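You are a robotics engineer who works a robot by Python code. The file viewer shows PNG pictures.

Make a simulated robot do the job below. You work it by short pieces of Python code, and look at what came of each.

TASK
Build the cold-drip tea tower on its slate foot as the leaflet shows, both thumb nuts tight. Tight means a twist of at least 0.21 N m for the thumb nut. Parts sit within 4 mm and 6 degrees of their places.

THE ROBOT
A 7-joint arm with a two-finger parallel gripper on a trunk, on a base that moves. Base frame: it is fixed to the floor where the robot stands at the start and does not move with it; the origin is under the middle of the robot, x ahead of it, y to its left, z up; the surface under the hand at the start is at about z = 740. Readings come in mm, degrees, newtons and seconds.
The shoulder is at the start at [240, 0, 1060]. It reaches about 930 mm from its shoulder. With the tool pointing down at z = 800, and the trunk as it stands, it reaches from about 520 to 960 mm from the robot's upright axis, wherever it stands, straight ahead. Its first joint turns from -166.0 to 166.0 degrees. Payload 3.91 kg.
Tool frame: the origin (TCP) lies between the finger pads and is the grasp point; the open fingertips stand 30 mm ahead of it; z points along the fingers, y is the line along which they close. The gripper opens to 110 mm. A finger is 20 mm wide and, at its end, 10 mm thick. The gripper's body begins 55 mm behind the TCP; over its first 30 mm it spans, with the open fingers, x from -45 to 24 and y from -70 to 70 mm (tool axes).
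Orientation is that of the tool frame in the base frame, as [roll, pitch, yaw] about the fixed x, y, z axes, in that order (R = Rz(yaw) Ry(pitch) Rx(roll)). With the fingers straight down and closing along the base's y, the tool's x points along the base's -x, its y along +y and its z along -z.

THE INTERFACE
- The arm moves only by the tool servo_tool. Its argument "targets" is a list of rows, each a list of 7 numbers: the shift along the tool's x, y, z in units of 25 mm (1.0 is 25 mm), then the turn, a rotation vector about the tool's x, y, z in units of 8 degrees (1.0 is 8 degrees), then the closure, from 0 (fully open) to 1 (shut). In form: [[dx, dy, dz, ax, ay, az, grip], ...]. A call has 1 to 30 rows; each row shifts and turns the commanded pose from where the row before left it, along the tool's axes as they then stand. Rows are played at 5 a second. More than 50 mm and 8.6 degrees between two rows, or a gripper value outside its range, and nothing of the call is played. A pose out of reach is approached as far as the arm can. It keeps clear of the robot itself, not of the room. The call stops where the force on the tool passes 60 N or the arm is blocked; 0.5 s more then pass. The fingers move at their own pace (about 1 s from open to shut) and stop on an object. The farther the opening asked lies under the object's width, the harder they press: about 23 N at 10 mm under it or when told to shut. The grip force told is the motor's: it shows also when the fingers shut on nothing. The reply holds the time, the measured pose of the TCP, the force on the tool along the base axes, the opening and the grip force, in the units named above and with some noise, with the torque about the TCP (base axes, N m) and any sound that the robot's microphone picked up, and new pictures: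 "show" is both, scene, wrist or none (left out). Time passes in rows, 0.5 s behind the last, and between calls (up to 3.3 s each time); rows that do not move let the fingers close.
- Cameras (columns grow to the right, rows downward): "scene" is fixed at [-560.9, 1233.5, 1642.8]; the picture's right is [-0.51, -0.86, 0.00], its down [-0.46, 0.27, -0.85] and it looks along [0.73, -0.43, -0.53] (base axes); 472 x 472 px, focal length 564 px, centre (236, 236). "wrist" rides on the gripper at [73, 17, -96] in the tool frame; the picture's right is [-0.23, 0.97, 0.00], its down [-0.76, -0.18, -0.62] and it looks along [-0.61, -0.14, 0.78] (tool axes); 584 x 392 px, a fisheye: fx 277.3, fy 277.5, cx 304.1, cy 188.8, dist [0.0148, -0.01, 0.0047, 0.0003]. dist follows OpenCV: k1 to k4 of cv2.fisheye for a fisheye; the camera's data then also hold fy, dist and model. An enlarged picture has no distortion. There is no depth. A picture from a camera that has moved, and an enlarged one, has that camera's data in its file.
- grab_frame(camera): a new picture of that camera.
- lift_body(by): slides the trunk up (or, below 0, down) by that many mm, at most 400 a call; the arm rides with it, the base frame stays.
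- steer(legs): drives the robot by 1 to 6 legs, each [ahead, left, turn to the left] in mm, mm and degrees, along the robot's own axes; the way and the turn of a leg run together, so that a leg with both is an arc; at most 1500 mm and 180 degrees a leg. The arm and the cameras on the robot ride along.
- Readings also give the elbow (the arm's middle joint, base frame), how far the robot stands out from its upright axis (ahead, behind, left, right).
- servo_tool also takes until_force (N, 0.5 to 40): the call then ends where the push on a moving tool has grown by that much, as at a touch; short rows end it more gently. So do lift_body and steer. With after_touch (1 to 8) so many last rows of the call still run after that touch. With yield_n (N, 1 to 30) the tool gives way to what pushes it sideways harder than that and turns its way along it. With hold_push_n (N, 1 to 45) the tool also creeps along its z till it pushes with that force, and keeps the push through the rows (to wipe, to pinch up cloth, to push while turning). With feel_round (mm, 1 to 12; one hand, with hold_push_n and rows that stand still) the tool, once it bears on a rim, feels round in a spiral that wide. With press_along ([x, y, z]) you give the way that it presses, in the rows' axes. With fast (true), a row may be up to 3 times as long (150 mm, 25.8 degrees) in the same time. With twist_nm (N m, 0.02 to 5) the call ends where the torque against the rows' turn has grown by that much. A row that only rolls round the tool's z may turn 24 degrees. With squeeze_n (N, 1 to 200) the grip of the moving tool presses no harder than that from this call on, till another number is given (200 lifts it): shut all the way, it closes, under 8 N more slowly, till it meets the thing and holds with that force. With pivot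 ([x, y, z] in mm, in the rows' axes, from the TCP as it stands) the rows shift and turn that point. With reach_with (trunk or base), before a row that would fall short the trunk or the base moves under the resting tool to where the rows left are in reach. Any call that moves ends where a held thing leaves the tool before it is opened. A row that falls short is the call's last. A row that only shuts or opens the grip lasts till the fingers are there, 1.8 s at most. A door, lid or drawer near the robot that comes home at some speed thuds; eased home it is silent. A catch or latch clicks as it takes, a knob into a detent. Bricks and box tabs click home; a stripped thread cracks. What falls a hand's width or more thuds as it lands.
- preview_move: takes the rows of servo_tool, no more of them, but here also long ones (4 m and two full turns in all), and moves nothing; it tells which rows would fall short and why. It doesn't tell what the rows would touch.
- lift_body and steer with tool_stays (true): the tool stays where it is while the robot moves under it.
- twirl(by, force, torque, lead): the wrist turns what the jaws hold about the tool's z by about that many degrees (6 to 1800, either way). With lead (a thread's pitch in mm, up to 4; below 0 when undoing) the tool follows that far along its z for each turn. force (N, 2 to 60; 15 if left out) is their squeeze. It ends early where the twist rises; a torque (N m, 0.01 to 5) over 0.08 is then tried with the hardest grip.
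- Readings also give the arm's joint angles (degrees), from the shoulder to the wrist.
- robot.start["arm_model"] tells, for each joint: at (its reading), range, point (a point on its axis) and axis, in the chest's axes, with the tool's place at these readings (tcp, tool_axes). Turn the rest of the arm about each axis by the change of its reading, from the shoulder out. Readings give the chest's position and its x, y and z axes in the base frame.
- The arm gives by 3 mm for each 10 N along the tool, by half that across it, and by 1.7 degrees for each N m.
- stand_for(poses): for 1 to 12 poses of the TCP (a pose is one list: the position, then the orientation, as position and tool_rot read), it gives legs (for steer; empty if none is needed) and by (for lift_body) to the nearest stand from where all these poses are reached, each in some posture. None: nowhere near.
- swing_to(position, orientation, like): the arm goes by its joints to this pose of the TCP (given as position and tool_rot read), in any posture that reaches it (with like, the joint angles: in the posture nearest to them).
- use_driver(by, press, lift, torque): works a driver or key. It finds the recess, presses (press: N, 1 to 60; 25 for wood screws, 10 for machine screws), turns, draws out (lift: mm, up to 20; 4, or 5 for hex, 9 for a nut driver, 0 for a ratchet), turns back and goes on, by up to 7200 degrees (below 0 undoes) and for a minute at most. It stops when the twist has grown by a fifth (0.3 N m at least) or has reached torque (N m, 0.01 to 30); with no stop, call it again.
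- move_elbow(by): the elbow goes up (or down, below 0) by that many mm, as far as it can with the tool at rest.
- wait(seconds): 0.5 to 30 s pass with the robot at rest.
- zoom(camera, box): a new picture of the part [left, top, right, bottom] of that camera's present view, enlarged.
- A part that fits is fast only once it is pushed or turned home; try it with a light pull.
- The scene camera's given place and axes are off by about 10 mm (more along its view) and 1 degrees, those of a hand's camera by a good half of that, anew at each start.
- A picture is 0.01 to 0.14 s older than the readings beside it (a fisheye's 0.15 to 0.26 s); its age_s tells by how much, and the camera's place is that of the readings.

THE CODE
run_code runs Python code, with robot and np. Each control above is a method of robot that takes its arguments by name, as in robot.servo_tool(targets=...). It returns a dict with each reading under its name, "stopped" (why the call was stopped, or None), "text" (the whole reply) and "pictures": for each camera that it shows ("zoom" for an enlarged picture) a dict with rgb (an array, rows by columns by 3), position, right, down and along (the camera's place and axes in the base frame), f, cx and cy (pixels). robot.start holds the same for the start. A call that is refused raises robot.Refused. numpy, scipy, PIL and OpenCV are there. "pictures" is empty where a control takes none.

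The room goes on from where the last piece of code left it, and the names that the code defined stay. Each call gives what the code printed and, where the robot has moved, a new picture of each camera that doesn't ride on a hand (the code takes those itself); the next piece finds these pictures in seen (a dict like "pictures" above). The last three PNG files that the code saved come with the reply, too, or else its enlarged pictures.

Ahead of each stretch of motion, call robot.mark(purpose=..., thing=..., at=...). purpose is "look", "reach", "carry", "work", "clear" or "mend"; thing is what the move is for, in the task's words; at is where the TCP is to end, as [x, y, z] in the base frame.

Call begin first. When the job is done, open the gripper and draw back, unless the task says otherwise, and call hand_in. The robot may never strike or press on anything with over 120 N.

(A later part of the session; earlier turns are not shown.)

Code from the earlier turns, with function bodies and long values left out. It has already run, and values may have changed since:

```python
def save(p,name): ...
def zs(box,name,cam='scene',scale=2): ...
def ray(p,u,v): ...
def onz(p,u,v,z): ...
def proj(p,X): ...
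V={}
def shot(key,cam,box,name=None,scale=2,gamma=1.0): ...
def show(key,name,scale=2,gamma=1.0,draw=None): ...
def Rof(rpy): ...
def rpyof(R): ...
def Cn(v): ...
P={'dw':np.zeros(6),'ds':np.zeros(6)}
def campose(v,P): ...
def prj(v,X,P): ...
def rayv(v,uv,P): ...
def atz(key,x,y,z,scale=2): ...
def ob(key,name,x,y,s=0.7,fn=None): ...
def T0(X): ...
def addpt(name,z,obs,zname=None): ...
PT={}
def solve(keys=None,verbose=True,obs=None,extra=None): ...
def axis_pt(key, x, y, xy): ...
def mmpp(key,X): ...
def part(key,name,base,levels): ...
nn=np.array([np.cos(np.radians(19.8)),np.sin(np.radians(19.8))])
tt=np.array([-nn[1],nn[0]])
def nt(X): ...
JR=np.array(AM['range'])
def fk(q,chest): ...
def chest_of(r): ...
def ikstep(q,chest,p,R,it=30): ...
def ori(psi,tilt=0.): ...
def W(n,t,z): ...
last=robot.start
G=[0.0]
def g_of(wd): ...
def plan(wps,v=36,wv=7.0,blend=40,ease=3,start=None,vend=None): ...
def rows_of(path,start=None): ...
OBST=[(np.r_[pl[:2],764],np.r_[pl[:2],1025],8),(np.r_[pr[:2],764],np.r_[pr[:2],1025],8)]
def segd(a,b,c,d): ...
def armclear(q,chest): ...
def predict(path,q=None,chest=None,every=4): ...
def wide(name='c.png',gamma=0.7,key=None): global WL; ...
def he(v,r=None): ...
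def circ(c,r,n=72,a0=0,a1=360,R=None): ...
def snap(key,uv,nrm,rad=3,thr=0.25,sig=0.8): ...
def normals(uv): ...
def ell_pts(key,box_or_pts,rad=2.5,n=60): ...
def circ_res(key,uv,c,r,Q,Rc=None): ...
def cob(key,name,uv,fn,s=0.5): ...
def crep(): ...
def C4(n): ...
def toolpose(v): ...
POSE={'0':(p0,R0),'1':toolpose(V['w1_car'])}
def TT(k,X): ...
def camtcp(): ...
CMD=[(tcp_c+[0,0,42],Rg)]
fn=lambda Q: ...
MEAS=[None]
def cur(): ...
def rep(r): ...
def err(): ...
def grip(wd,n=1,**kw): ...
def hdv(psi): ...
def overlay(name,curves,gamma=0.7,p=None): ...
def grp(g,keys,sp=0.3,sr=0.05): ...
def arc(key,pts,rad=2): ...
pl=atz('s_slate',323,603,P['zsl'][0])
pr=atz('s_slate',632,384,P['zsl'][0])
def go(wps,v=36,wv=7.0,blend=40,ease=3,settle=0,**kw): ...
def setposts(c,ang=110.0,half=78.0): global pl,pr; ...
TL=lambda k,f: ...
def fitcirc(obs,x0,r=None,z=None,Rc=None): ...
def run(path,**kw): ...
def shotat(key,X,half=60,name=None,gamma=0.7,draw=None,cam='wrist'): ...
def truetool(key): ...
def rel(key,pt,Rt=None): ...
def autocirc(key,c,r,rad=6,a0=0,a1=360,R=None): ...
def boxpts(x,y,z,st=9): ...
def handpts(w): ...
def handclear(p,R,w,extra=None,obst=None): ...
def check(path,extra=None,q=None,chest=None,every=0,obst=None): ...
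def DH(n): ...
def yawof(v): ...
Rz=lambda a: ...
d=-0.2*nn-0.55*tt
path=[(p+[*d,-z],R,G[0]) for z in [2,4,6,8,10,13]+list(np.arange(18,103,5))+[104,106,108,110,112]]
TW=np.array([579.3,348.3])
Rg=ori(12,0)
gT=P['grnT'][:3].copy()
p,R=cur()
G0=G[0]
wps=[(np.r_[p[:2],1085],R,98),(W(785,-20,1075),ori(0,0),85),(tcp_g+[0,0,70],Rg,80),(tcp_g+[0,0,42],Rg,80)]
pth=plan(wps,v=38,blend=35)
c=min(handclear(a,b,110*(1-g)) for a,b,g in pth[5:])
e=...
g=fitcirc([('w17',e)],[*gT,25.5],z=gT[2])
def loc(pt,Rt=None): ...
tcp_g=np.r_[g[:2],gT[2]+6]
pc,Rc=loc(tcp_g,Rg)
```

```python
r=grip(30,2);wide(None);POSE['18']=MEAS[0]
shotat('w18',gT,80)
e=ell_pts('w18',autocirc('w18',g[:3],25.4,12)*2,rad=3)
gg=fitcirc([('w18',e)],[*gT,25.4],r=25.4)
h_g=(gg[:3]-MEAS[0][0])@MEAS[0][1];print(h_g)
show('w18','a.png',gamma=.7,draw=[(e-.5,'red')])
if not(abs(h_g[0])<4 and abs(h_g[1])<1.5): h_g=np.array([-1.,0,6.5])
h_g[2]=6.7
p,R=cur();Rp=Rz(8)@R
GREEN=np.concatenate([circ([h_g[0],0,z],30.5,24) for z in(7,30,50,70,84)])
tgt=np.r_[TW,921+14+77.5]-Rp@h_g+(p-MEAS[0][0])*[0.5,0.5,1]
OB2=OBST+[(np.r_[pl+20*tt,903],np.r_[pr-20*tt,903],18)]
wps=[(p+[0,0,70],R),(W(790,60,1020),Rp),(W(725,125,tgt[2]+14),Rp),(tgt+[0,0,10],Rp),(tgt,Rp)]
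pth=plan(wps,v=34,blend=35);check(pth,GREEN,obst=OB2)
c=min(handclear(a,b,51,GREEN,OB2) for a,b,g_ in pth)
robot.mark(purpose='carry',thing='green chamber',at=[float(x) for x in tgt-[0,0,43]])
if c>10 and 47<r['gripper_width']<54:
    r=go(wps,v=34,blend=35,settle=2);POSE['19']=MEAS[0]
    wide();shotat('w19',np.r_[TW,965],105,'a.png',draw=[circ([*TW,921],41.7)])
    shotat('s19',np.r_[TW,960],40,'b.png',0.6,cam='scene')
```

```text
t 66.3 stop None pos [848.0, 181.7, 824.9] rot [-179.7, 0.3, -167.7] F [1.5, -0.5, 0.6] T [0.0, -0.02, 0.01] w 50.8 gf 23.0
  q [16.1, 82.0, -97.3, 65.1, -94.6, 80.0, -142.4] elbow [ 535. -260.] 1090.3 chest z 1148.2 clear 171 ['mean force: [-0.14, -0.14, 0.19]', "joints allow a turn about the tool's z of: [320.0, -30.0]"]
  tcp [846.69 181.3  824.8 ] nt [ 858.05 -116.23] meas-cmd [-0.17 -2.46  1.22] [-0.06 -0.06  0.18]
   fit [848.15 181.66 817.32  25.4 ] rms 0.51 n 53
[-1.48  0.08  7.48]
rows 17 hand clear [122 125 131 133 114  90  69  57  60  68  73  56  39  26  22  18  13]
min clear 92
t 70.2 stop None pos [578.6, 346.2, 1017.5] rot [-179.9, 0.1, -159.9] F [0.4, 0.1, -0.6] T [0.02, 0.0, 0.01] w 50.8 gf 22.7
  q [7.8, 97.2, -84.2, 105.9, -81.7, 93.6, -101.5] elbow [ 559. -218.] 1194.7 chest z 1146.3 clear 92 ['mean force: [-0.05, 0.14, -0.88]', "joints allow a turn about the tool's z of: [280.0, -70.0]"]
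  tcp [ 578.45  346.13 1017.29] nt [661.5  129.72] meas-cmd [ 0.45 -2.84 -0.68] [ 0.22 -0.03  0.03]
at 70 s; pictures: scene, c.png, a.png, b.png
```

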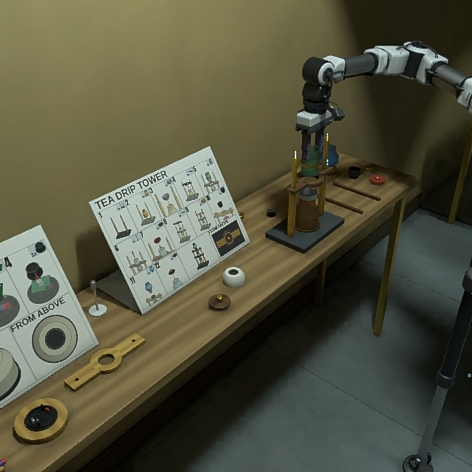

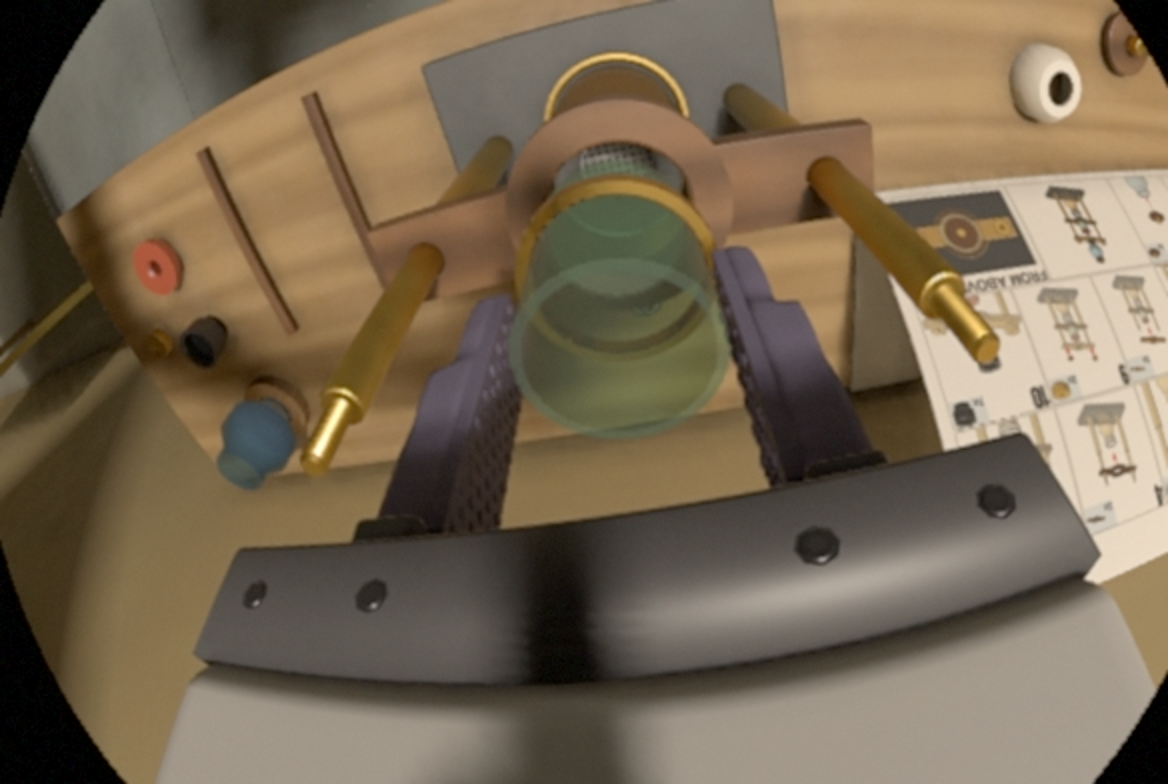

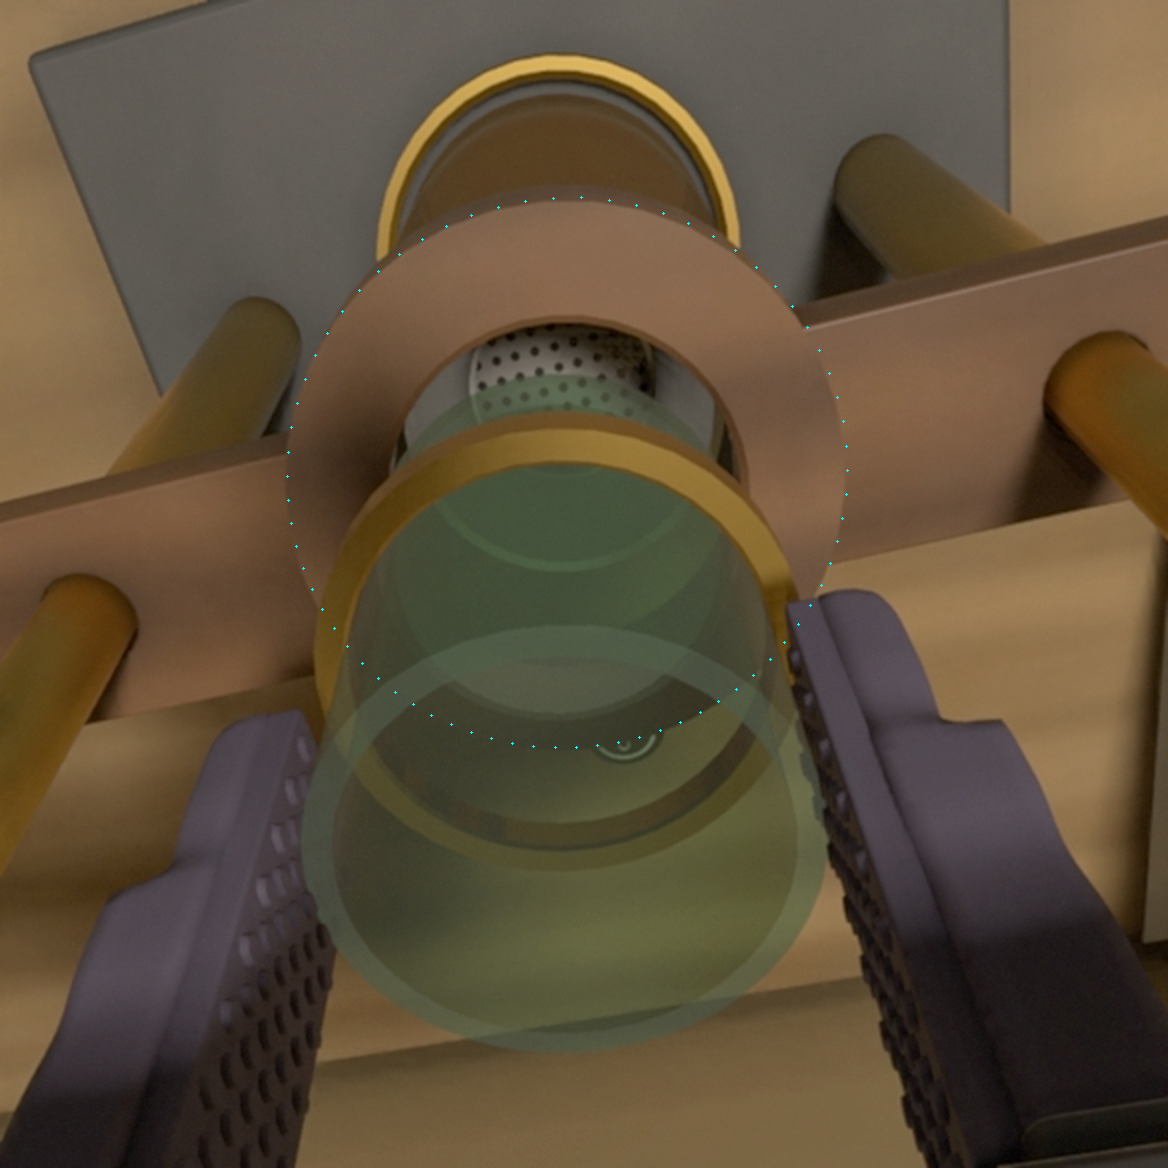

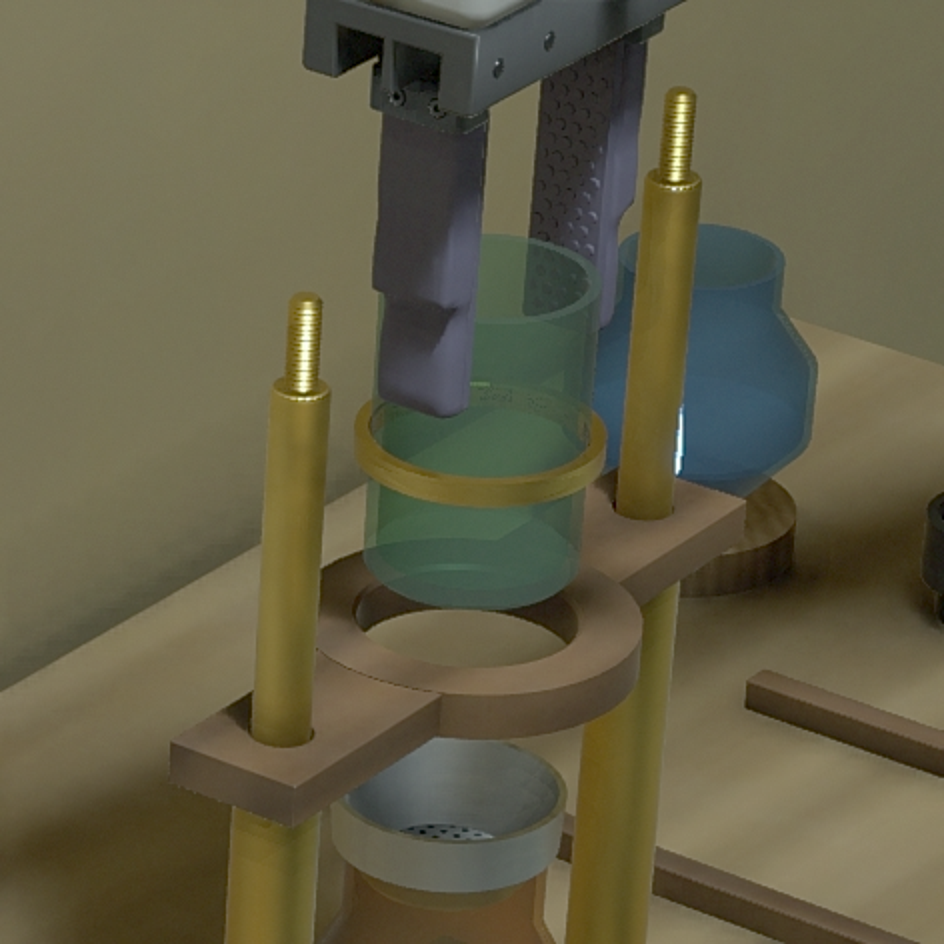

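```python
s_=fitcirc([('w19',np.r_[arc('w19',[(318,600),(291,520),(290,435)]),arc('w19',[(340,315),(440,232),(570,199),(700,230),(795,310)]),arc('w19',[(846,500),(838,550),(820,592)])])],[*TW,921,41.6],z=921)
top=fitcirc([('w19',ell_pts('w19',[(302,845),(370,700),(560,625),(750,690),(828,835),(750,990),(565,1052),(380,995)],rad=3))],[*TW,1010,25.4],r=25.4)
col=fitcirc([('w19',arc('w19',[(322,700),(316,640),(345,545),(430,460),(555,428),(690,462),(775,545),(793,597)]))],[*TW,970,30.4],z=top[2]-42)
bot=fitcirc([('w19',arc('w19',[(408,445),(450,408),(510,382),(565,375),(630,386),(690,422)]))],[*TW,933,25.3],z=top[2]-77,r=25.3)
for n,x in dict(top=top,col=col,bot=bot).items(): print(n,nt(s_[:2]-x[:2]))
for n,xy,pp in[('hole',(468,614),s_),('collar',(482,433),col),('bot',(472,562),bot)]: print(n,axis_pt('s19',*xy,pp[:2]))
print('hole dia',224*mmpp('s19',s_[:3]),'green',217*mmpp('s19',s_[:3]))
shotat('w19L',np.r_[pl,1025],35);shotat('w19R',np.r_[pr,1025],35)
```

```text
fit [579.65 347.99 921.    41.7 ] rms 0.44 n 67
   fit [ 579.9   346.73 1009.71   25.4 ] rms 0.47 n 58
   fit [582.01 347.02 967.71  30.05] rms 0.21 n 28
   fit [581.68 346.75 932.71  25.3 ] rms 0.89 n 19
top [0.2  1.27]
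col [-1.89  1.72]
bot [-1.49  1.85]
hole (np.float64(922.4073970065623), array(-1.13))
collar (np.float64(968.9754218350598), array(-2.26))
bot (np.float64(935.1215380703311), array(-1.51))
hole dia 53.966759485135626 green 52.28029825122514
at 70 s; pictures: 195_zoom.png, 196_zoom.png
```

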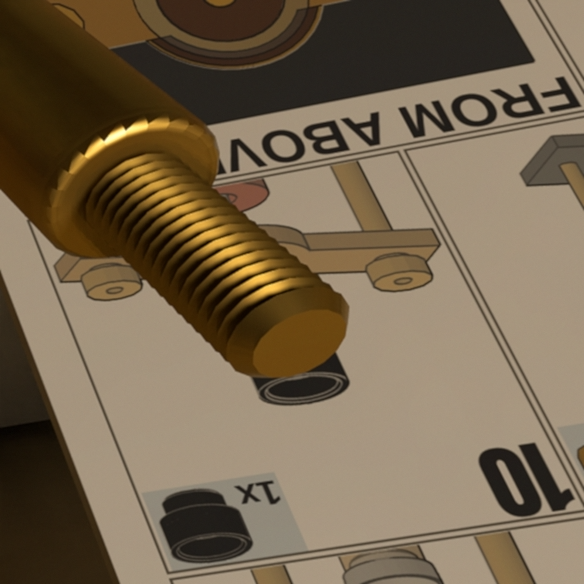

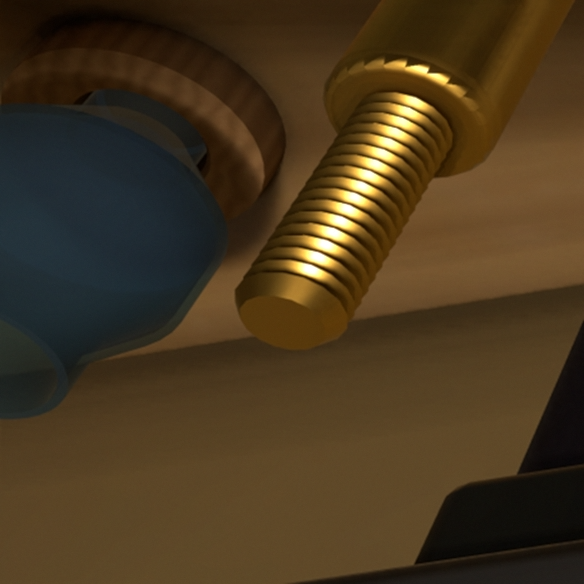

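```python
p,R=cur();d=-0.7*nn+1.8*tt
path=[(p+[*(d*min(1,z/5)),-z],R,G[0]) for z in [2.5,5,8,11,14,17,21,26,31,36,39,41.5,44,46.5,49]]
r=run(path,until_force=4)
print('travel',MEAS[0][0][2]-POSE['19'][0][2])
shotat('s20',np.r_[TW,940],40,'a.png',0.6,cam='scene');wide()
```

```text
t 73.7 stop stopped in row 15: the force on the tool changed by as much as was asked; the commanded pose now lies on the row's line, as far along as the tool got pos [577.9, 348.4, 976.5] rot [-179.9, 0.2, -159.9] F [0.3, -0.4, -0.4] T [0.02, -0.02, -0.04] w 50.8 gf 23.4
  q [7.7, 94.4, -88.3, 106.8, -85.5, 90.4, -100.9] elbow [ 560. -217.] 1175.1 chest z 1146.3 clear 59 ["joints allow a turn about the tool's z of: [280.0, -70.0]", "stopped in row 15: the force on the tool changed by as much as was asked; the commanded pose now lies on the row's line, as far along as the tool got"]
  tcp [577.44 348.48 975.76] nt [661.34 132.27] meas-cmd [ 0.7  -1.95  0.  ] [ 0.3  -0.08 -0.03]
travel -41.52869318099283
at 74 s; pictures: scene, a.png, c.png
```

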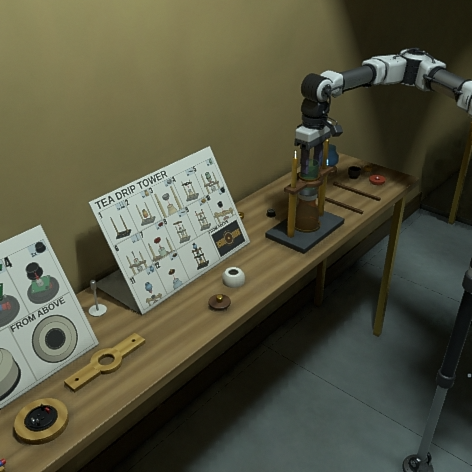

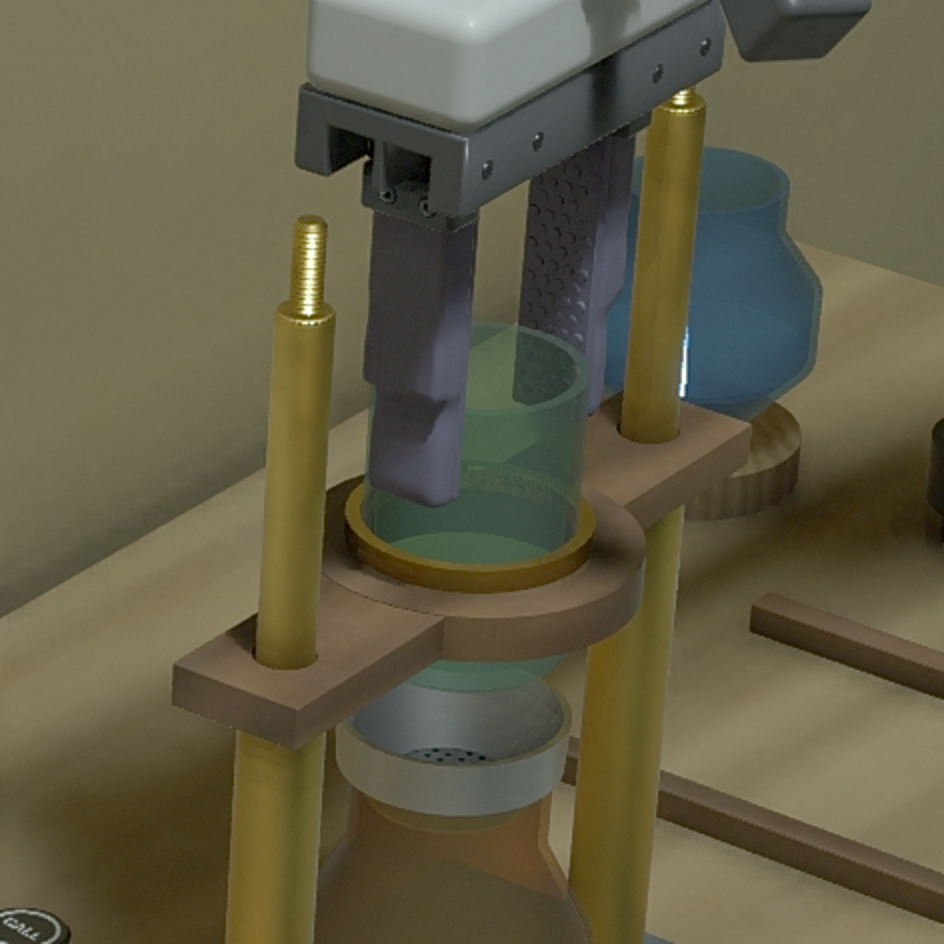

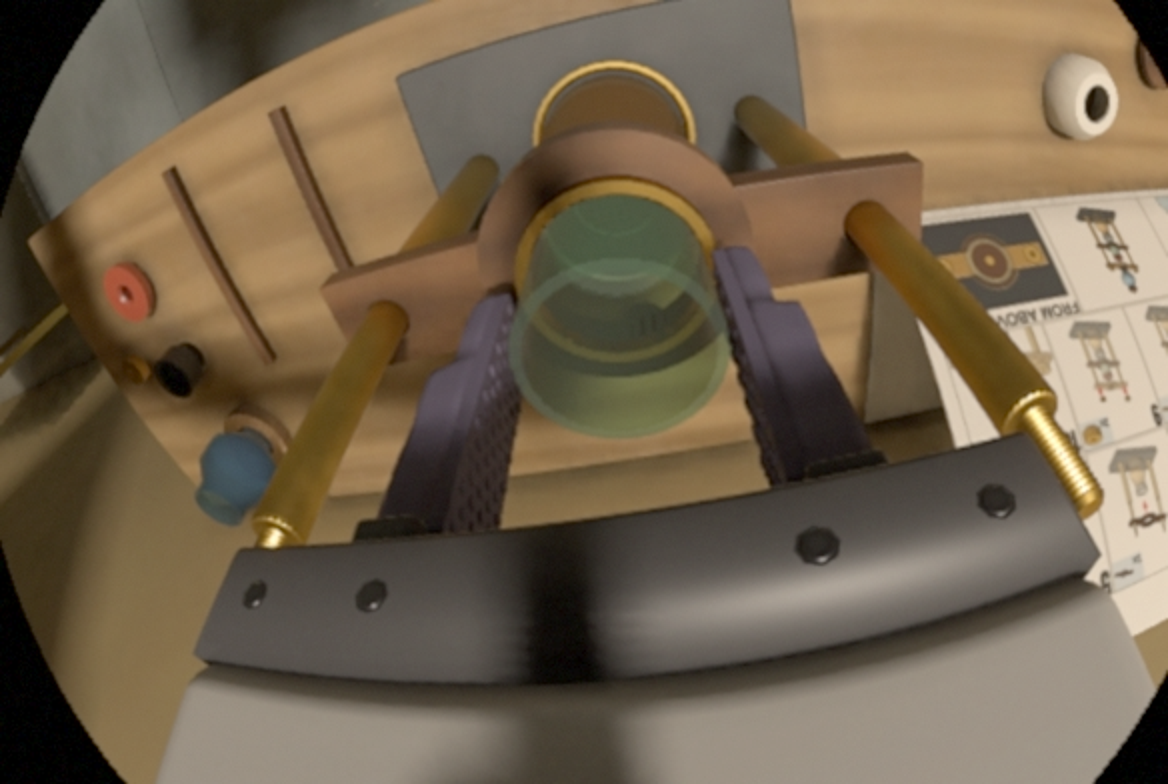

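```python
zt=740.4
shot('s_left2','scene',[55,272,175,392],'a.png',gamma=0.8)
part('s_left','plunger',(337,305),dict(disc=(336,298,143),knoblow=(305,128,42),top=(297,78,42)))
PLG=atz('s_left',337,305,zt);lA=atz('s_left',171,846,zt+12);lB=atz('s_left',617,539,zt+12);lC=(lA+lB)/2
print('plunger',nt(PLG),'light',lC,nt(lC),yawof(lA-lB),np.linalg.norm(lA-lB))
for n,xy in dict(lfL=(688,338),l2R=(343,570),lfLback=(325,105)).items(): X=atz('s_left',*xy,zt+2);print(n,nt(X))
for top,bot in [((89,203),(143,315)),((209,146),(250,241)),((40,225),(99,344))]:
    b=atz('S0',*bot,zt,1);c,d=rayv(V['S0'],top,P);d=d[0];s=((b[:2]-c[:2])@tt)/(d[:2]@tt);X=c+s*d;print('top',nt(X),X[2],'bottom',nt(b))
print('wall',nt(atz('w17',1000,885,zt)),nt(atz('w17',200,1150,zt)))
part('s_dark','globe',(141,366),dict(ring=(144,331,238),low=(153,245,252),up=(157,188,252),neck=(165,120,166),top=(167,81,168)))
part('s_dark','cup',(457,436),dict(bot=(457,436,114),mid=(462,395,152),top=(468,339,152)))
part('s_dark','red',(733,494),dict(low=(734,483,188),top=(738,456,189)))
part('s_str','lid',(206,735),dict(top=(205,695,233),knob=(204,646,66)))
for n in('nut1','nut2','cup'): print(n,P[n],nt(P[n]))
print(last['text'])
```

```text
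plunger [ 537.95 1006.52  740.4 ]
    disc h 2.8 miss -0.1 dia 45.0
    knoblow h 70.3 miss -0.1 dia 12.9
    top h 89.4 miss -0.5 dia 12.8
plunger [847.09 764.79] light [ 353.86 1045.47  752.4 ] [687.08 863.8 ] 109.50792110405068 155.6440963238677
lfL [748.01 705.76]
l2R [747.2  839.66]
lfLback [931.35 704.14]
top [900.46 703.55] 1000.533883574137 bottom [748.84 703.55]
top [909.88 278.61] 999.5262728541791 bottom [758.11 278.61]
top [897.64 836.97] 1003.7268090159326 bottom [749.66 836.97]
wall [934.45 -81.35] [ 935.61 -200.66]
globe [877.2   39.63 740.4 ]
    ring h 11.9 miss -0.0 dia 72.9
    low h 40.7 miss -0.5 dia 76.7
    up h 59.5 miss -0.3 dia 76.3
    neck h 81.8 miss -1.0 dia 49.9
    top h 94.4 miss -0.6 dia 50.4
cup [790.3  -12.53 740.4 ]
    bot h 0.0 miss 0.0 dia 34.3
    mid h 13.7 miss -0.1 dia 45.6
    top h 32.2 miss -0.0 dia 45.4
red [718.85 -57.72 740.4 ]
    low h 3.6 miss 0.2 dia 55.6
    top h 12.5 miss 0.1 dia 55.8
lid [404.69 735.37 740.4 ]
    top h 12.2 miss -0.1 dia 55.4
    knob h 27.0 miss -0.2 dia 15.6
nut1 [805.63 -90.83 754.62] [ 727.24 -358.35]
nut2 [744.9  481.29 757.34] [863.89 200.51]
cup [786.15  -9.1  774.94] [ 736.59 -274.86]
time_s: 73.7
position: [577.9, 348.4, 976.5]
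tool_rot: [-179.9, 0.2, -159.9]
ft_force: [0.3, -0.4, -0.4]
wrist_torque: [0.02, -0.02, -0.04]
gripper_width: 50.8
grasp_force: 23.4
joint angles: [7.7, 94.4, -88.3, 106.8, -85.5, 90.4, -100.9]
elbow: [600.6, -14.0, 1175.1]
joints allow a turn about the tool's z of: [280.0, -70.0]
trunk travel left (down, up): [-662.0, 21.0]
robot x, y, heading: [1.5, 1.9, 0.0]
stands out: [664.0, 340.0, 409.0, 340.0]
chest position: [140.3, 0.3, 1146.3]
chest axes: [[1.0, 0.0, 0.0], [0.0, 1.0, 0.0001], [0.0, -0.0001, 1.0]]
stopped in row 15: the force on the tool changed by as much as was asked; the commanded pose now lies on the row's line, as far along as the tool got
at 74 s; pictures: a.png
```

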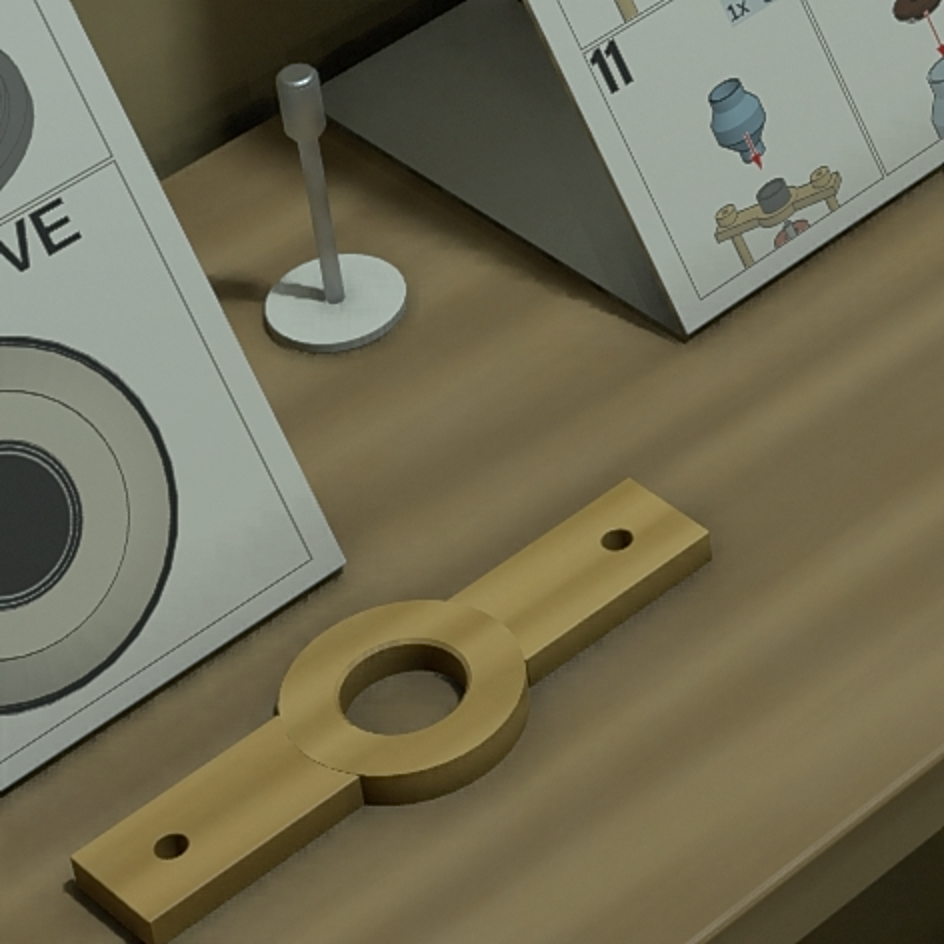

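```python
def chest_at(sn,st,z,head=0.):
    R=Rz(head);return np.r_[W(sn,st,0)[:2],z]-R@[100,0,0],R
TOWER=[(np.r_[x,764],np.r_[x,1028],6) for x in(pl,pr)]+[(np.r_[TW,764],np.r_[TW,945],42),(np.r_[pl+10*tt,903],np.r_[pr-10*tt,903],18)]
OBST[:]=TOWER
def sim(seq,q,ch,start,verbose=True):
    for name,wps in seq:
        path=plan(wps,v=36,blend=35,start=start);mn=1e9;me=0;qmin=np.array(q);qmax=np.array(q)
        for p,R,g in path:
            q,e=ikstep(q,ch,p,R);mn=min(mn,armclear(q,ch));me=max(me,e);qmin=np.minimum(qmin,q);qmax=np.maximum(qmax,q)
        el=fk(q,ch)[2][3];marg=np.minimum(qmin-JR[:,0],JR[:,1]-qmax)
        if verbose: print('%-10s q'%name,q.round(),'elbow',nt(el).round(),round(el[2]),'minclear %.0f err %.3f'%(mn,me),'lim j%d %.0f'%(marg.argmin()+1,marg.min()))
        start=path[-1][:2]
    return q,start
q=np.array(last['joint angles']);ch=chest_of(last);p,R=cur()
q,_=ikstep(q,ch,np.r_[p[:2],1085],R);print(q)
def seq1(pp=32):
    Rq=ori(22,35);Rq2=ori(pp,35)
    tq=np.r_[PLG[:2],821]+4*hdv(22)-30*Rq[:,2];tq2=np.r_[TW,976]+4*hdv(pp)-30*Rq2[:,2]
    red=W(657,-298,773);Rl=ori(-30,0)
    return [('plunger',[(tq-90*Rq[:,2]+[0,0,40],Rq),(tq,Rq)]),
     ('pl place',[(tq-60*hdv(22)+[0,0,90],Rq),(W(640,450,1130),Rq2),(tq2+[0,0,170],Rq2),(tq2,Rq2)]),
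     ('red',[(tq2+[0,0,60]-60*hdv(pp),Rq2),(W(600,-80,1040),ori(0,15)),(red+[0,0,80],ori(-10,0)),(red,ori(-10,0))]),
     ('red place',[(red+[0,0,100],None),(W(660,-60,1090),ori(10,0)),(W(663,131,1090),ori(20,0)),(W(663,131,1000),None)]),
     ('light',[(W(663,131,1100),None),(W(680,500,1090),ori(-5,0)),(np.r_[lC[:2],880],Rl),(np.r_[lC[:2],772],Rl)]),
     ('light pl',[(np.r_[lC[:2],900],Rl),(W(670,500,1090),Rl),(W(663,131,1090),Rl),(W(663,131,1040),Rl)])]
for sn,st in[(330,290),(350,280),(310,285)]:
    ch2=chest_at(sn,st,1146);dsh=ch2[0]-ch[0];print('shoulder',sn,st,'shift',dsh)
    sim(seq1(),q,ch2,(np.r_[p[:2],1085]+dsh,R))
```

```text
[   6.53  102.24  -78.58  102.35  -75.61   98.45 -102.13]
shoulder 330 290 shift [-28.04 384.34  -0.3 ]
plunger    q [ -36.   89. -109.   72. -122.   72.  -83.] elbow [667. 420.] 1127 minclear 121 err 0.000 lim j6 17
pl place   q [  88.   56.  -72.  146. -107.   94. -166.] elbow [268.  -9.] 952 minclear 81 err 0.056 lim j4 0
red        q [  64.   79. -101.   44.  -90.   75. -172.] elbow [405. -56.] 1072 minclear 86 err 0.284 lim j4 0
red place  q [  71.   99.  -84.  129.  -79.   89. -142.] elbow [359. -66.] 1206 minclear 78 err 0.278 lim j7 0
light      q [ -59.   86. -119.   42.  -70.   68.  -52.] elbow [588. 540.] 1104 minclear 83 err 0.000 lim j2 0
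light pl   q [ 72. 105. -81. 127. -72.  88. -94.] elbow [354. -57.] 1247 minclear 112 err 0.000 lim j2 0
shoulder 350 280 shift [ -5.84 381.7   -0.3 ]
plunger    q [ -37.   89. -110.   74. -122.   73.  -80.] elbow [684. 419.] 1130 minclear 117 err 0.000 lim j6 17
pl place   q [  88.   48.  -69.  147. -109.  102. -168.] elbow [295.   7.] 915 minclear 68 err 0.119 lim j4 0
red        q [  69.   80. -103.   53.  -90.   74. -172.] elbow [392. -73.] 1078 minclear 72 err 0.223 lim j4 0
red place  q [  73.  101.  -84.  133.  -78.   87. -140.] elbow [365. -74.] 1218 minclear 78 err 0.218 lim j7 0
light      q [ -60.   86. -119.   43.  -70.   67.  -49.] elbow [602. 536.] 1105 minclear 83 err 0.000 lim j2 0
light pl   q [ 74. 103. -78. 131. -73.  90. -91.] elbow [363. -71.] 1234 minclear 112 err 0.000 lim j2 0
shoulder 310 285 shift [-45.17 372.86  -0.3 ]
plunger    q [ -37.   88. -109.   67. -121.   70.  -86.] elbow [644. 422.] 1122 minclear 124 err 0.000 lim j6 17
pl place   q [  86.   62.  -75.  144. -107.   88. -162.] elbow [256. -35.] 986 minclear 81 err 0.000 lim j4 1
red        q [  60.   79. -100.   41.  -90.   75. -172.] elbow [405. -56.] 1070 minclear 86 err 0.284 lim j7 0
red place  q [  68.   99.  -85.  126.  -80.   89. -141.] elbow [361. -68.] 1206 minclear 78 err 0.277 lim j7 0
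light      q [ -62.   83. -117.   32.  -70.   70.  -58.] elbow [553. 547.] 1088 minclear 83 err 0.000 lim j2 1
light pl   q [ 69. 108. -83. 125. -71.  86. -94.] elbow [353. -55.] 1261 minclear 112 err 0.000 lim j2 0
at 74 s; pictures: none, as the robot has not moved
```

```python
def seq1(pp=20,tl=28):
    Rq=ori(17,tl);Rq2=ori(pp,tl)
    tq=np.r_[PLG[:2],821]+4*hdv(17)-30*Rq[:,2];tq2=np.r_[TW,976]+4*hdv(pp)-30*Rq2[:,2]
    red=W(657,-298,773);Rl=ori(-30,0)
    return [('plunger',[(tq-90*Rq[:,2]+[0,0,40],Rq),(tq,Rq)]),
     ('pl place',[(tq-50*hdv(22)+[0,0,120],Rq),(W(730,450,1130),Rq2),(W(690,200,1150),Rq2),(tq2+[0,0,140],Rq2),(tq2,Rq2)]),
     ('red',[(tq2+[0,0,80]-20*hdv(pp),Rq2),(W(640,-60,1060),ori(-20,10)),(red+[0,0,80],ori(-45,0)),(red,ori(-45,0))]),
     ('red place',[(red+[0,0,100],None),(W(660,-60,1090),ori(-20,0)),(W(663,131,1090),ori(-5,0)),(W(663,131,1000),None)]),
     ('light',[(W(663,131,1080),None),(W(680,450,1060),ori(-15,0)),(np.r_[lC[:2],880],Rl),(np.r_[lC[:2],772],Rl)]),
     ('light pl',[(np.r_[lC[:2],880],Rl),(W(670,450,1070),Rl),(W(663,131,1085),Rl),(W(663,131,1040),Rl)])]
for sn,st in[(300,290),(320,285),(340,280)]:
    ch2=chest_at(sn,st,1146);dsh=ch2[0]-ch[0];print('shoulder',sn,st,'shift',dsh)
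    qq,stt=sim(seq1(),q,ch2,(np.r_[p[:2],1085]+dsh,R))
# later stands
TOWER2=TOWER+[(np.r_[pl+5*tt,1015],np.r_[pr-5*tt,1015],20),(np.r_[TW,940],np.r_[TW,1000],35)]
OBST[:]=TOWER2
n2=np.r_[P['nut2'][:2],775];n1=np.r_[P['nut1'][:2],775]
for sn,st in[(340,-120),(380,-130),(400,-150),(350,-60)]:
    ch3=chest_at(sn,st,1146);dsh=ch3[0]-ch2[0];print('shoulder',sn,st,'hand after drive',nt(stt[0]+dsh))
    qa,_=ikstep(qq,ch2,stt[0]+[0,0,50],stt[1])
    sim([('nut1',[(n1+[0,0,80],ori(-30,0)),(n1,None)]),('R post',[(n1+[0,0,100],None),(W(670,-60,1095),ori(-30,0)),(np.r_[pr,1095],None),(np.r_[pr,1055],None)]),
         ('nut2',[(np.r_[pr,1095],None),(W(850,150,1080),ori(10,0)),(n2+[0,0,150],ori(20,0)),(n2,None)]),
         ('L post',[(n2+[0,0,300],None),(np.r_[pl,1095],None),(np.r_[pl,1055],None)])],qa,ch3,(stt[0]+[0,0,50]+dsh,stt[1]))
OBST[:]=TOWER
```

```text
shoulder 300 290 shift [-56.27 374.18  -0.3 ]
plunger    q [ -39.   87. -106.   59. -113.   72.  -92.] elbow [629. 438.] 1119 minclear 126 err 0.000 lim j6 17
pl place   q [  81.   79.  -78.  141. -106.   84. -142.] elbow [270. -65.] 1083 minclear 88 err 0.000 lim j4 6
red        q [  57.   74.  -86.   35. -102.   79. -156.] elbow [415. -40.] 1052 minclear 93 err 0.000 lim j4 5
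red place  q [  65.   88.  -79.  124.  -86.  100. -116.] elbow [367. -65.] 1139 minclear 78 err 0.000 lim j6 7
light      q [ -60.   79. -101.   31.  -87.   75.  -58.] elbow [546. 544.] 1069 minclear 83 err 0.000 lim j6 10
light pl   q [ 65.  93. -75. 122. -80. 101. -91.] elbow [368. -64.] 1171 minclear 112 err 0.000 lim j6 12
shoulder 320 285 shift [-35.76 376.25  -0.3 ]
plunger    q [ -39.   88. -107.   62. -113.   73.  -88.] elbow [649. 433.] 1122 minclear 122 err 0.000 lim j6 17
pl place   q [  83.   76.  -77.  145. -106.   87. -142.] elbow [277. -65.] 1064 minclear 88 err 0.000 lim j4 2
red        q [  63.   73.  -85.   44. -105.   81. -153.] elbow [400. -52.] 1043 minclear 93 err 0.000 lim j4 2
red place  q [  67.   85.  -78.  128.  -86.  103. -114.] elbow [375. -72.] 1123 minclear 78 err 0.000 lim j6 5
light      q [ -59.   79. -101.   36.  -88.   75.  -54.] elbow [571. 534.] 1071 minclear 83 err 0.000 lim j6 8
light pl   q [ 66.  90. -73. 126. -80. 103. -89.] elbow [377. -72.] 1156 minclear 112 err 0.000 lim j6 10
shoulder 340 280 shift [-15.25 378.32  -0.3 ]
plunger    q [ -39.   88. -107.   65. -113.   74.  -85.] elbow [669. 429.] 1125 minclear 119 err 0.000 lim j6 17
pl place   q [  85.   72.  -76.  147. -106.   91. -143.] elbow [286. -62.] 1041 minclear 83 err 0.031 lim j4 0
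red        q [  68.   71.  -83.   51. -109.   83. -152.] elbow [390. -60.] 1032 minclear 87 err 0.032 lim j4 0
red place  q [  69.   82.  -76.  131.  -87.  106. -113.] elbow [384. -77.] 1104 minclear 78 err 0.000 lim j6 2
light      q [ -59.   79. -101.   40.  -89.   75.  -50.] elbow [593. 527.] 1071 minclear 83 err 0.000 lim j6 5
light pl   q [ 68.  87. -71. 130. -80. 106. -87.] elbow [388. -78.] 1138 minclear 110 err 0.000 lim j6 7
shoulder 340 -120 hand after drive [ 663. -269.]
nut1       q [  69.   69. -100.  107. -113.   87. -110.] elbow [ 380. -454.] 1012 minclear 303 err 0.000 lim j6 6
R post     q [ 16.  96. -74. 127. -75.  99. -37.] elbow [ 649. -302.] 1195 minclear 107 err 0.000 lim j6 8
nut2       q [ -16.   75.  -95.   68. -102.   80. -114.] elbow [ 688. -108.] 1050 minclear 22 err 0.000 lim j6 11
L post     q [-11.  95. -77. 109. -80. 101. -79.] elbow [ 699. -143.] 1187 minclear 23 err 0.000 lim j6 11
shoulder 380 -130 hand after drive [ 703. -279.]
nut1       q [  76.   69. -103.  115. -115.   88. -108.] elbow [ 383. -464.] 1008 minclear 275 err 0.000 lim j6 6
R post     q [ 15.  99. -73. 132. -72.  96. -30.] elbow [ 691. -303.] 1210 minclear 107 err 0.000 lim j6 8
nut2       q [ -14.   75.  -97.   77. -103.   80. -107.] elbow [ 729. -127.] 1051 minclear 50 err 0.000 lim j6 12
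L post     q [-13.  97. -77. 113. -79.  99. -72.] elbow [ 738. -139.] 1196 minclear 51 err 0.000 lim j6 12
shoulder 400 -150 hand after drive [ 723. -299.]
nut1       q [  78.   69. -105.  120. -116.   88. -105.] elbow [ 389. -483.] 1006 minclear 270 err 0.000 lim j6 6
R post     q [ 11. 100. -73. 133. -72.  95. -26.] elbow [ 721. -301.] 1216 minclear 107 err 0.000 lim j4 5
nut2       q [ -17.   76.  -98.   78. -103.   80. -104.] elbow [ 749. -135.] 1052 minclear 63 err 0.000 lim j6 13
L post     q [-17.  97. -77. 112. -78.  99. -69.] elbow [ 758. -134.] 1199 minclear 63 err 0.000 lim j6 13
shoulder 350 -60 hand after drive [ 673. -209.]
nut1       q [  73.   69.  -98.  102. -112.   87. -119.] elbow [ 369. -395.] 1012 minclear 263 err 0.000 lim j6 6
R post     q [ 28.  97. -72. 133. -73.  98. -42.] elbow [ 616. -299.] 1198 minclear 107 err 0.000 lim j6 7
nut2       q [  -6.   75.  -97.   79. -104.   80. -113.] elbow [ 695. -112.] 1049 minclear 26 err 0.000 lim j6 12
L post     q [ -1.  96. -75. 119. -78. 100. -79.] elbow [ 699. -144.] 1191 minclear 27 err 0.000 lim j6 12
at 74 s; pictures: none, as the robot has not moved
```

```python
p,R=cur()
robot.mark(purpose='clear',thing='green chamber',at=[float(p[0]),float(p[1]),1090.])
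r=grip(74,1)
r=go([(np.r_[p[:2],1020],R,74),(np.r_[p[:2],1090],R,44)],v=34,ease=2)
Rq=ori(17,28);tq=np.r_[PLG[:2],821]+4*hdv(17)-30*Rq[:,2]
robot.mark(purpose='reach',thing='plunger',at=[float(x) for x in tq])
b0=last['robot x, y, heading'];m0=MEAS[0]
r=rep(robot.steer(legs=[[-56,374,0]]))
print(r['robot x, y, heading'],MEAS[0][0]-m0[0],rpyof(MEAS[0][1]))
CMD[0]=MEAS[0]
wide()
```

```text
t 74.4 stop None pos [577.8, 348.5, 976.5] rot [-179.9, 0.2, -159.9] F [0.0, 0.5, -0.2] T [0.01, 0.01, -0.01] w 74.1 gf 0.1
  q [7.7, 94.4, -88.3, 106.8, -85.5, 90.4, -100.9] elbow [ 560. -217.] 1175.1 chest z 1146.3 clear 59 ['mean force: [0.21, 0.15, 0.39]', "joints allow a turn about the tool's z of: [280.0, -70.0]"]
  tcp [577.32 348.48 975.75] nt [661.24 132.31] meas-cmd [ 0.59 -1.95 -0.01] [ 0.3  -0.07 -0.03]
t 76.0 stop None pos [576.5, 349.2, 1090.5] rot [-179.9, 0.1, -159.9] F [-0.5, -0.5, 0.1] T [0.0, -0.02, -0.03] w 43.8 gf 0.0
  q [6.8, 102.7, -78.2, 102.2, -75.2, 98.5, -102.3] elbow [ 553. -206.] 1234.7 chest z 1146.3 clear 157 ["joints allow a turn about the tool's z of: [280.0, -70.0]"]
  tcp [ 576.57  348.9  1090.59] nt [660.67 132.97] meas-cmd [-0.17 -1.52  0.59] [ 0.17 -0.04  0.01]
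t 79.6 stop None pos [523.5, 720.4, 1089.7] rot [-179.9, 0.2, -160.0] F [-0.2, 0.3, 0.0] T [-0.01, 0.0, 0.01] w 43.8 gf 0.1
  q [6.8, 102.7, -78.3, 102.2, -75.2, 98.5, -102.3] elbow [627. 163.] 1233.0 chest z 1146.8 clear 140 []
[-57.0, 369.9, -0.3] [-53.6  370.56  -0.51] [-179.92    0.12 -160.  ]
at 80 s; pictures: scene, c.png
```

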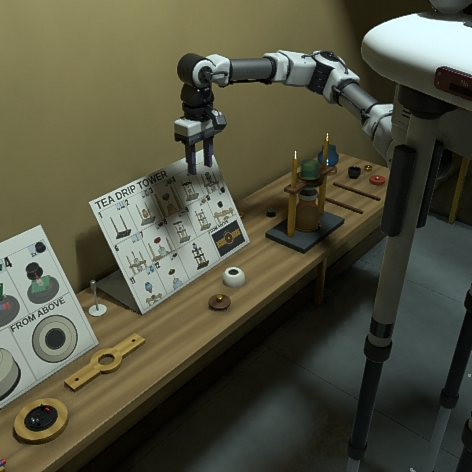

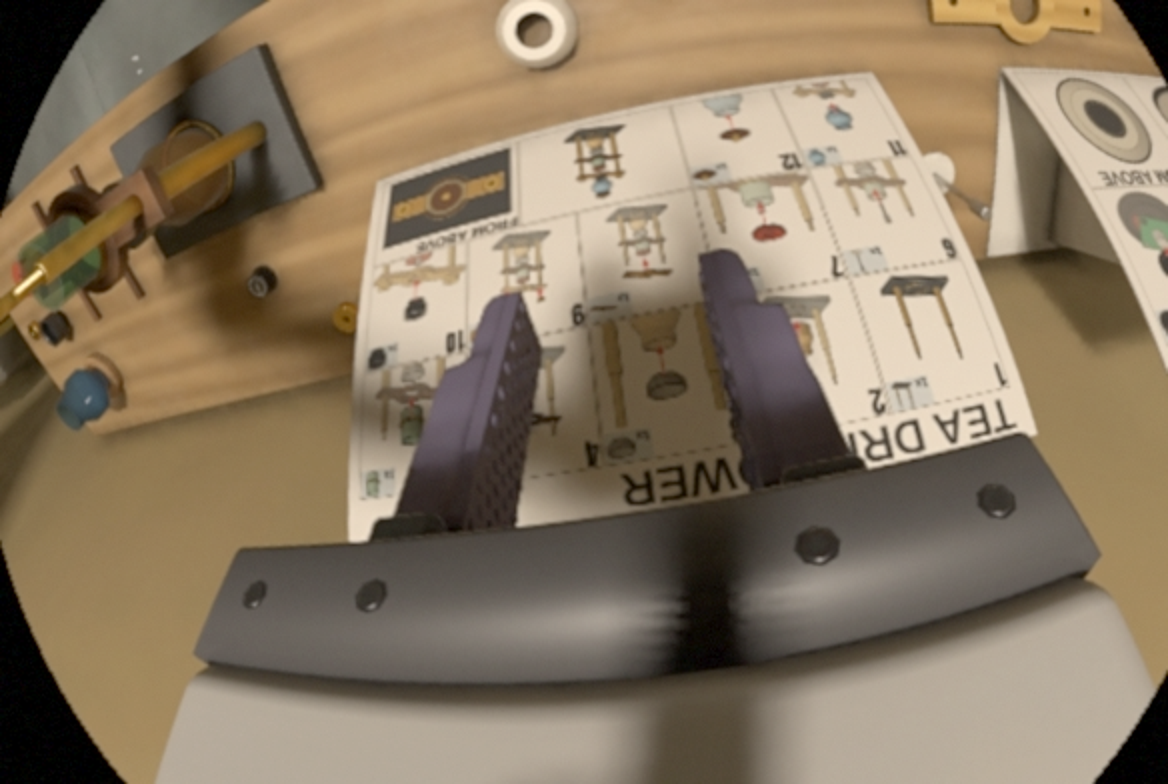

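```python
shot('w21','wrist',[110,60,290,190]);show('w21','a.png',gamma=0.7,draw=[(prj(V['w21'],np.array([PT[n](P) for n in('lfa','lfb','lfd','lfe','call','nut2','slBL')]),P)-.5,'cyan')])
shot('w21b','wrist',[420,0,584,150]);show('w21b','b.png',gamma=0.7,draw=[(prj(V['w21b'],np.array([lA,lB,PLG+[0,0,89],W(748,705.8,742),W(747.2,839.7,742)]),P)-.5,'cyan')])
def rectdist(X,t0,t1):
    n=X[:,:2]@nn;t=X[:,:2]@tt;u=np.array([152.,259.]);L=np.linalg.norm(u);u/=L
    s=np.clip((n-748)*u[0]+(X[:,2]-742)*u[1],0,L)
    return np.sqrt((n-748-s*u[0])**2+(X[:,2]-742-s*u[1])**2+(t-np.clip(t,t0,t1))**2).min()
def leafclear(p,R,w,extra=None):
    X=handpts(w); X=X if extra is None else np.r_[X,extra]; X=p+X@R.T
    return min(rectdist(X,278,706),rectdist(X,837,1250),935-(X[:,:2]@nn).max())
pre=tq-62*Rq[:,2]+[0,0,5]
wps=[(W(755,720,990),Rq,44),(pre,Rq,40)]
pth=plan(wps+[(tq,Rq,36)],v=32,blend=35);print(np.round([leafclear(a,b,110*(1-g)) for a,b,g in pth]));q=predict(pth,every=0)
print(robot.preview_move(targets=rows_of(pth))['text'])
```

```text
[155. 156. 148. 139. 130. 120. 111. 102.  94.  78.  57.  35.  25.  22.  24.  18.  14.]
min clear 133
every row is in reach
at 80 s; pictures: scene, a.png, b.png
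```

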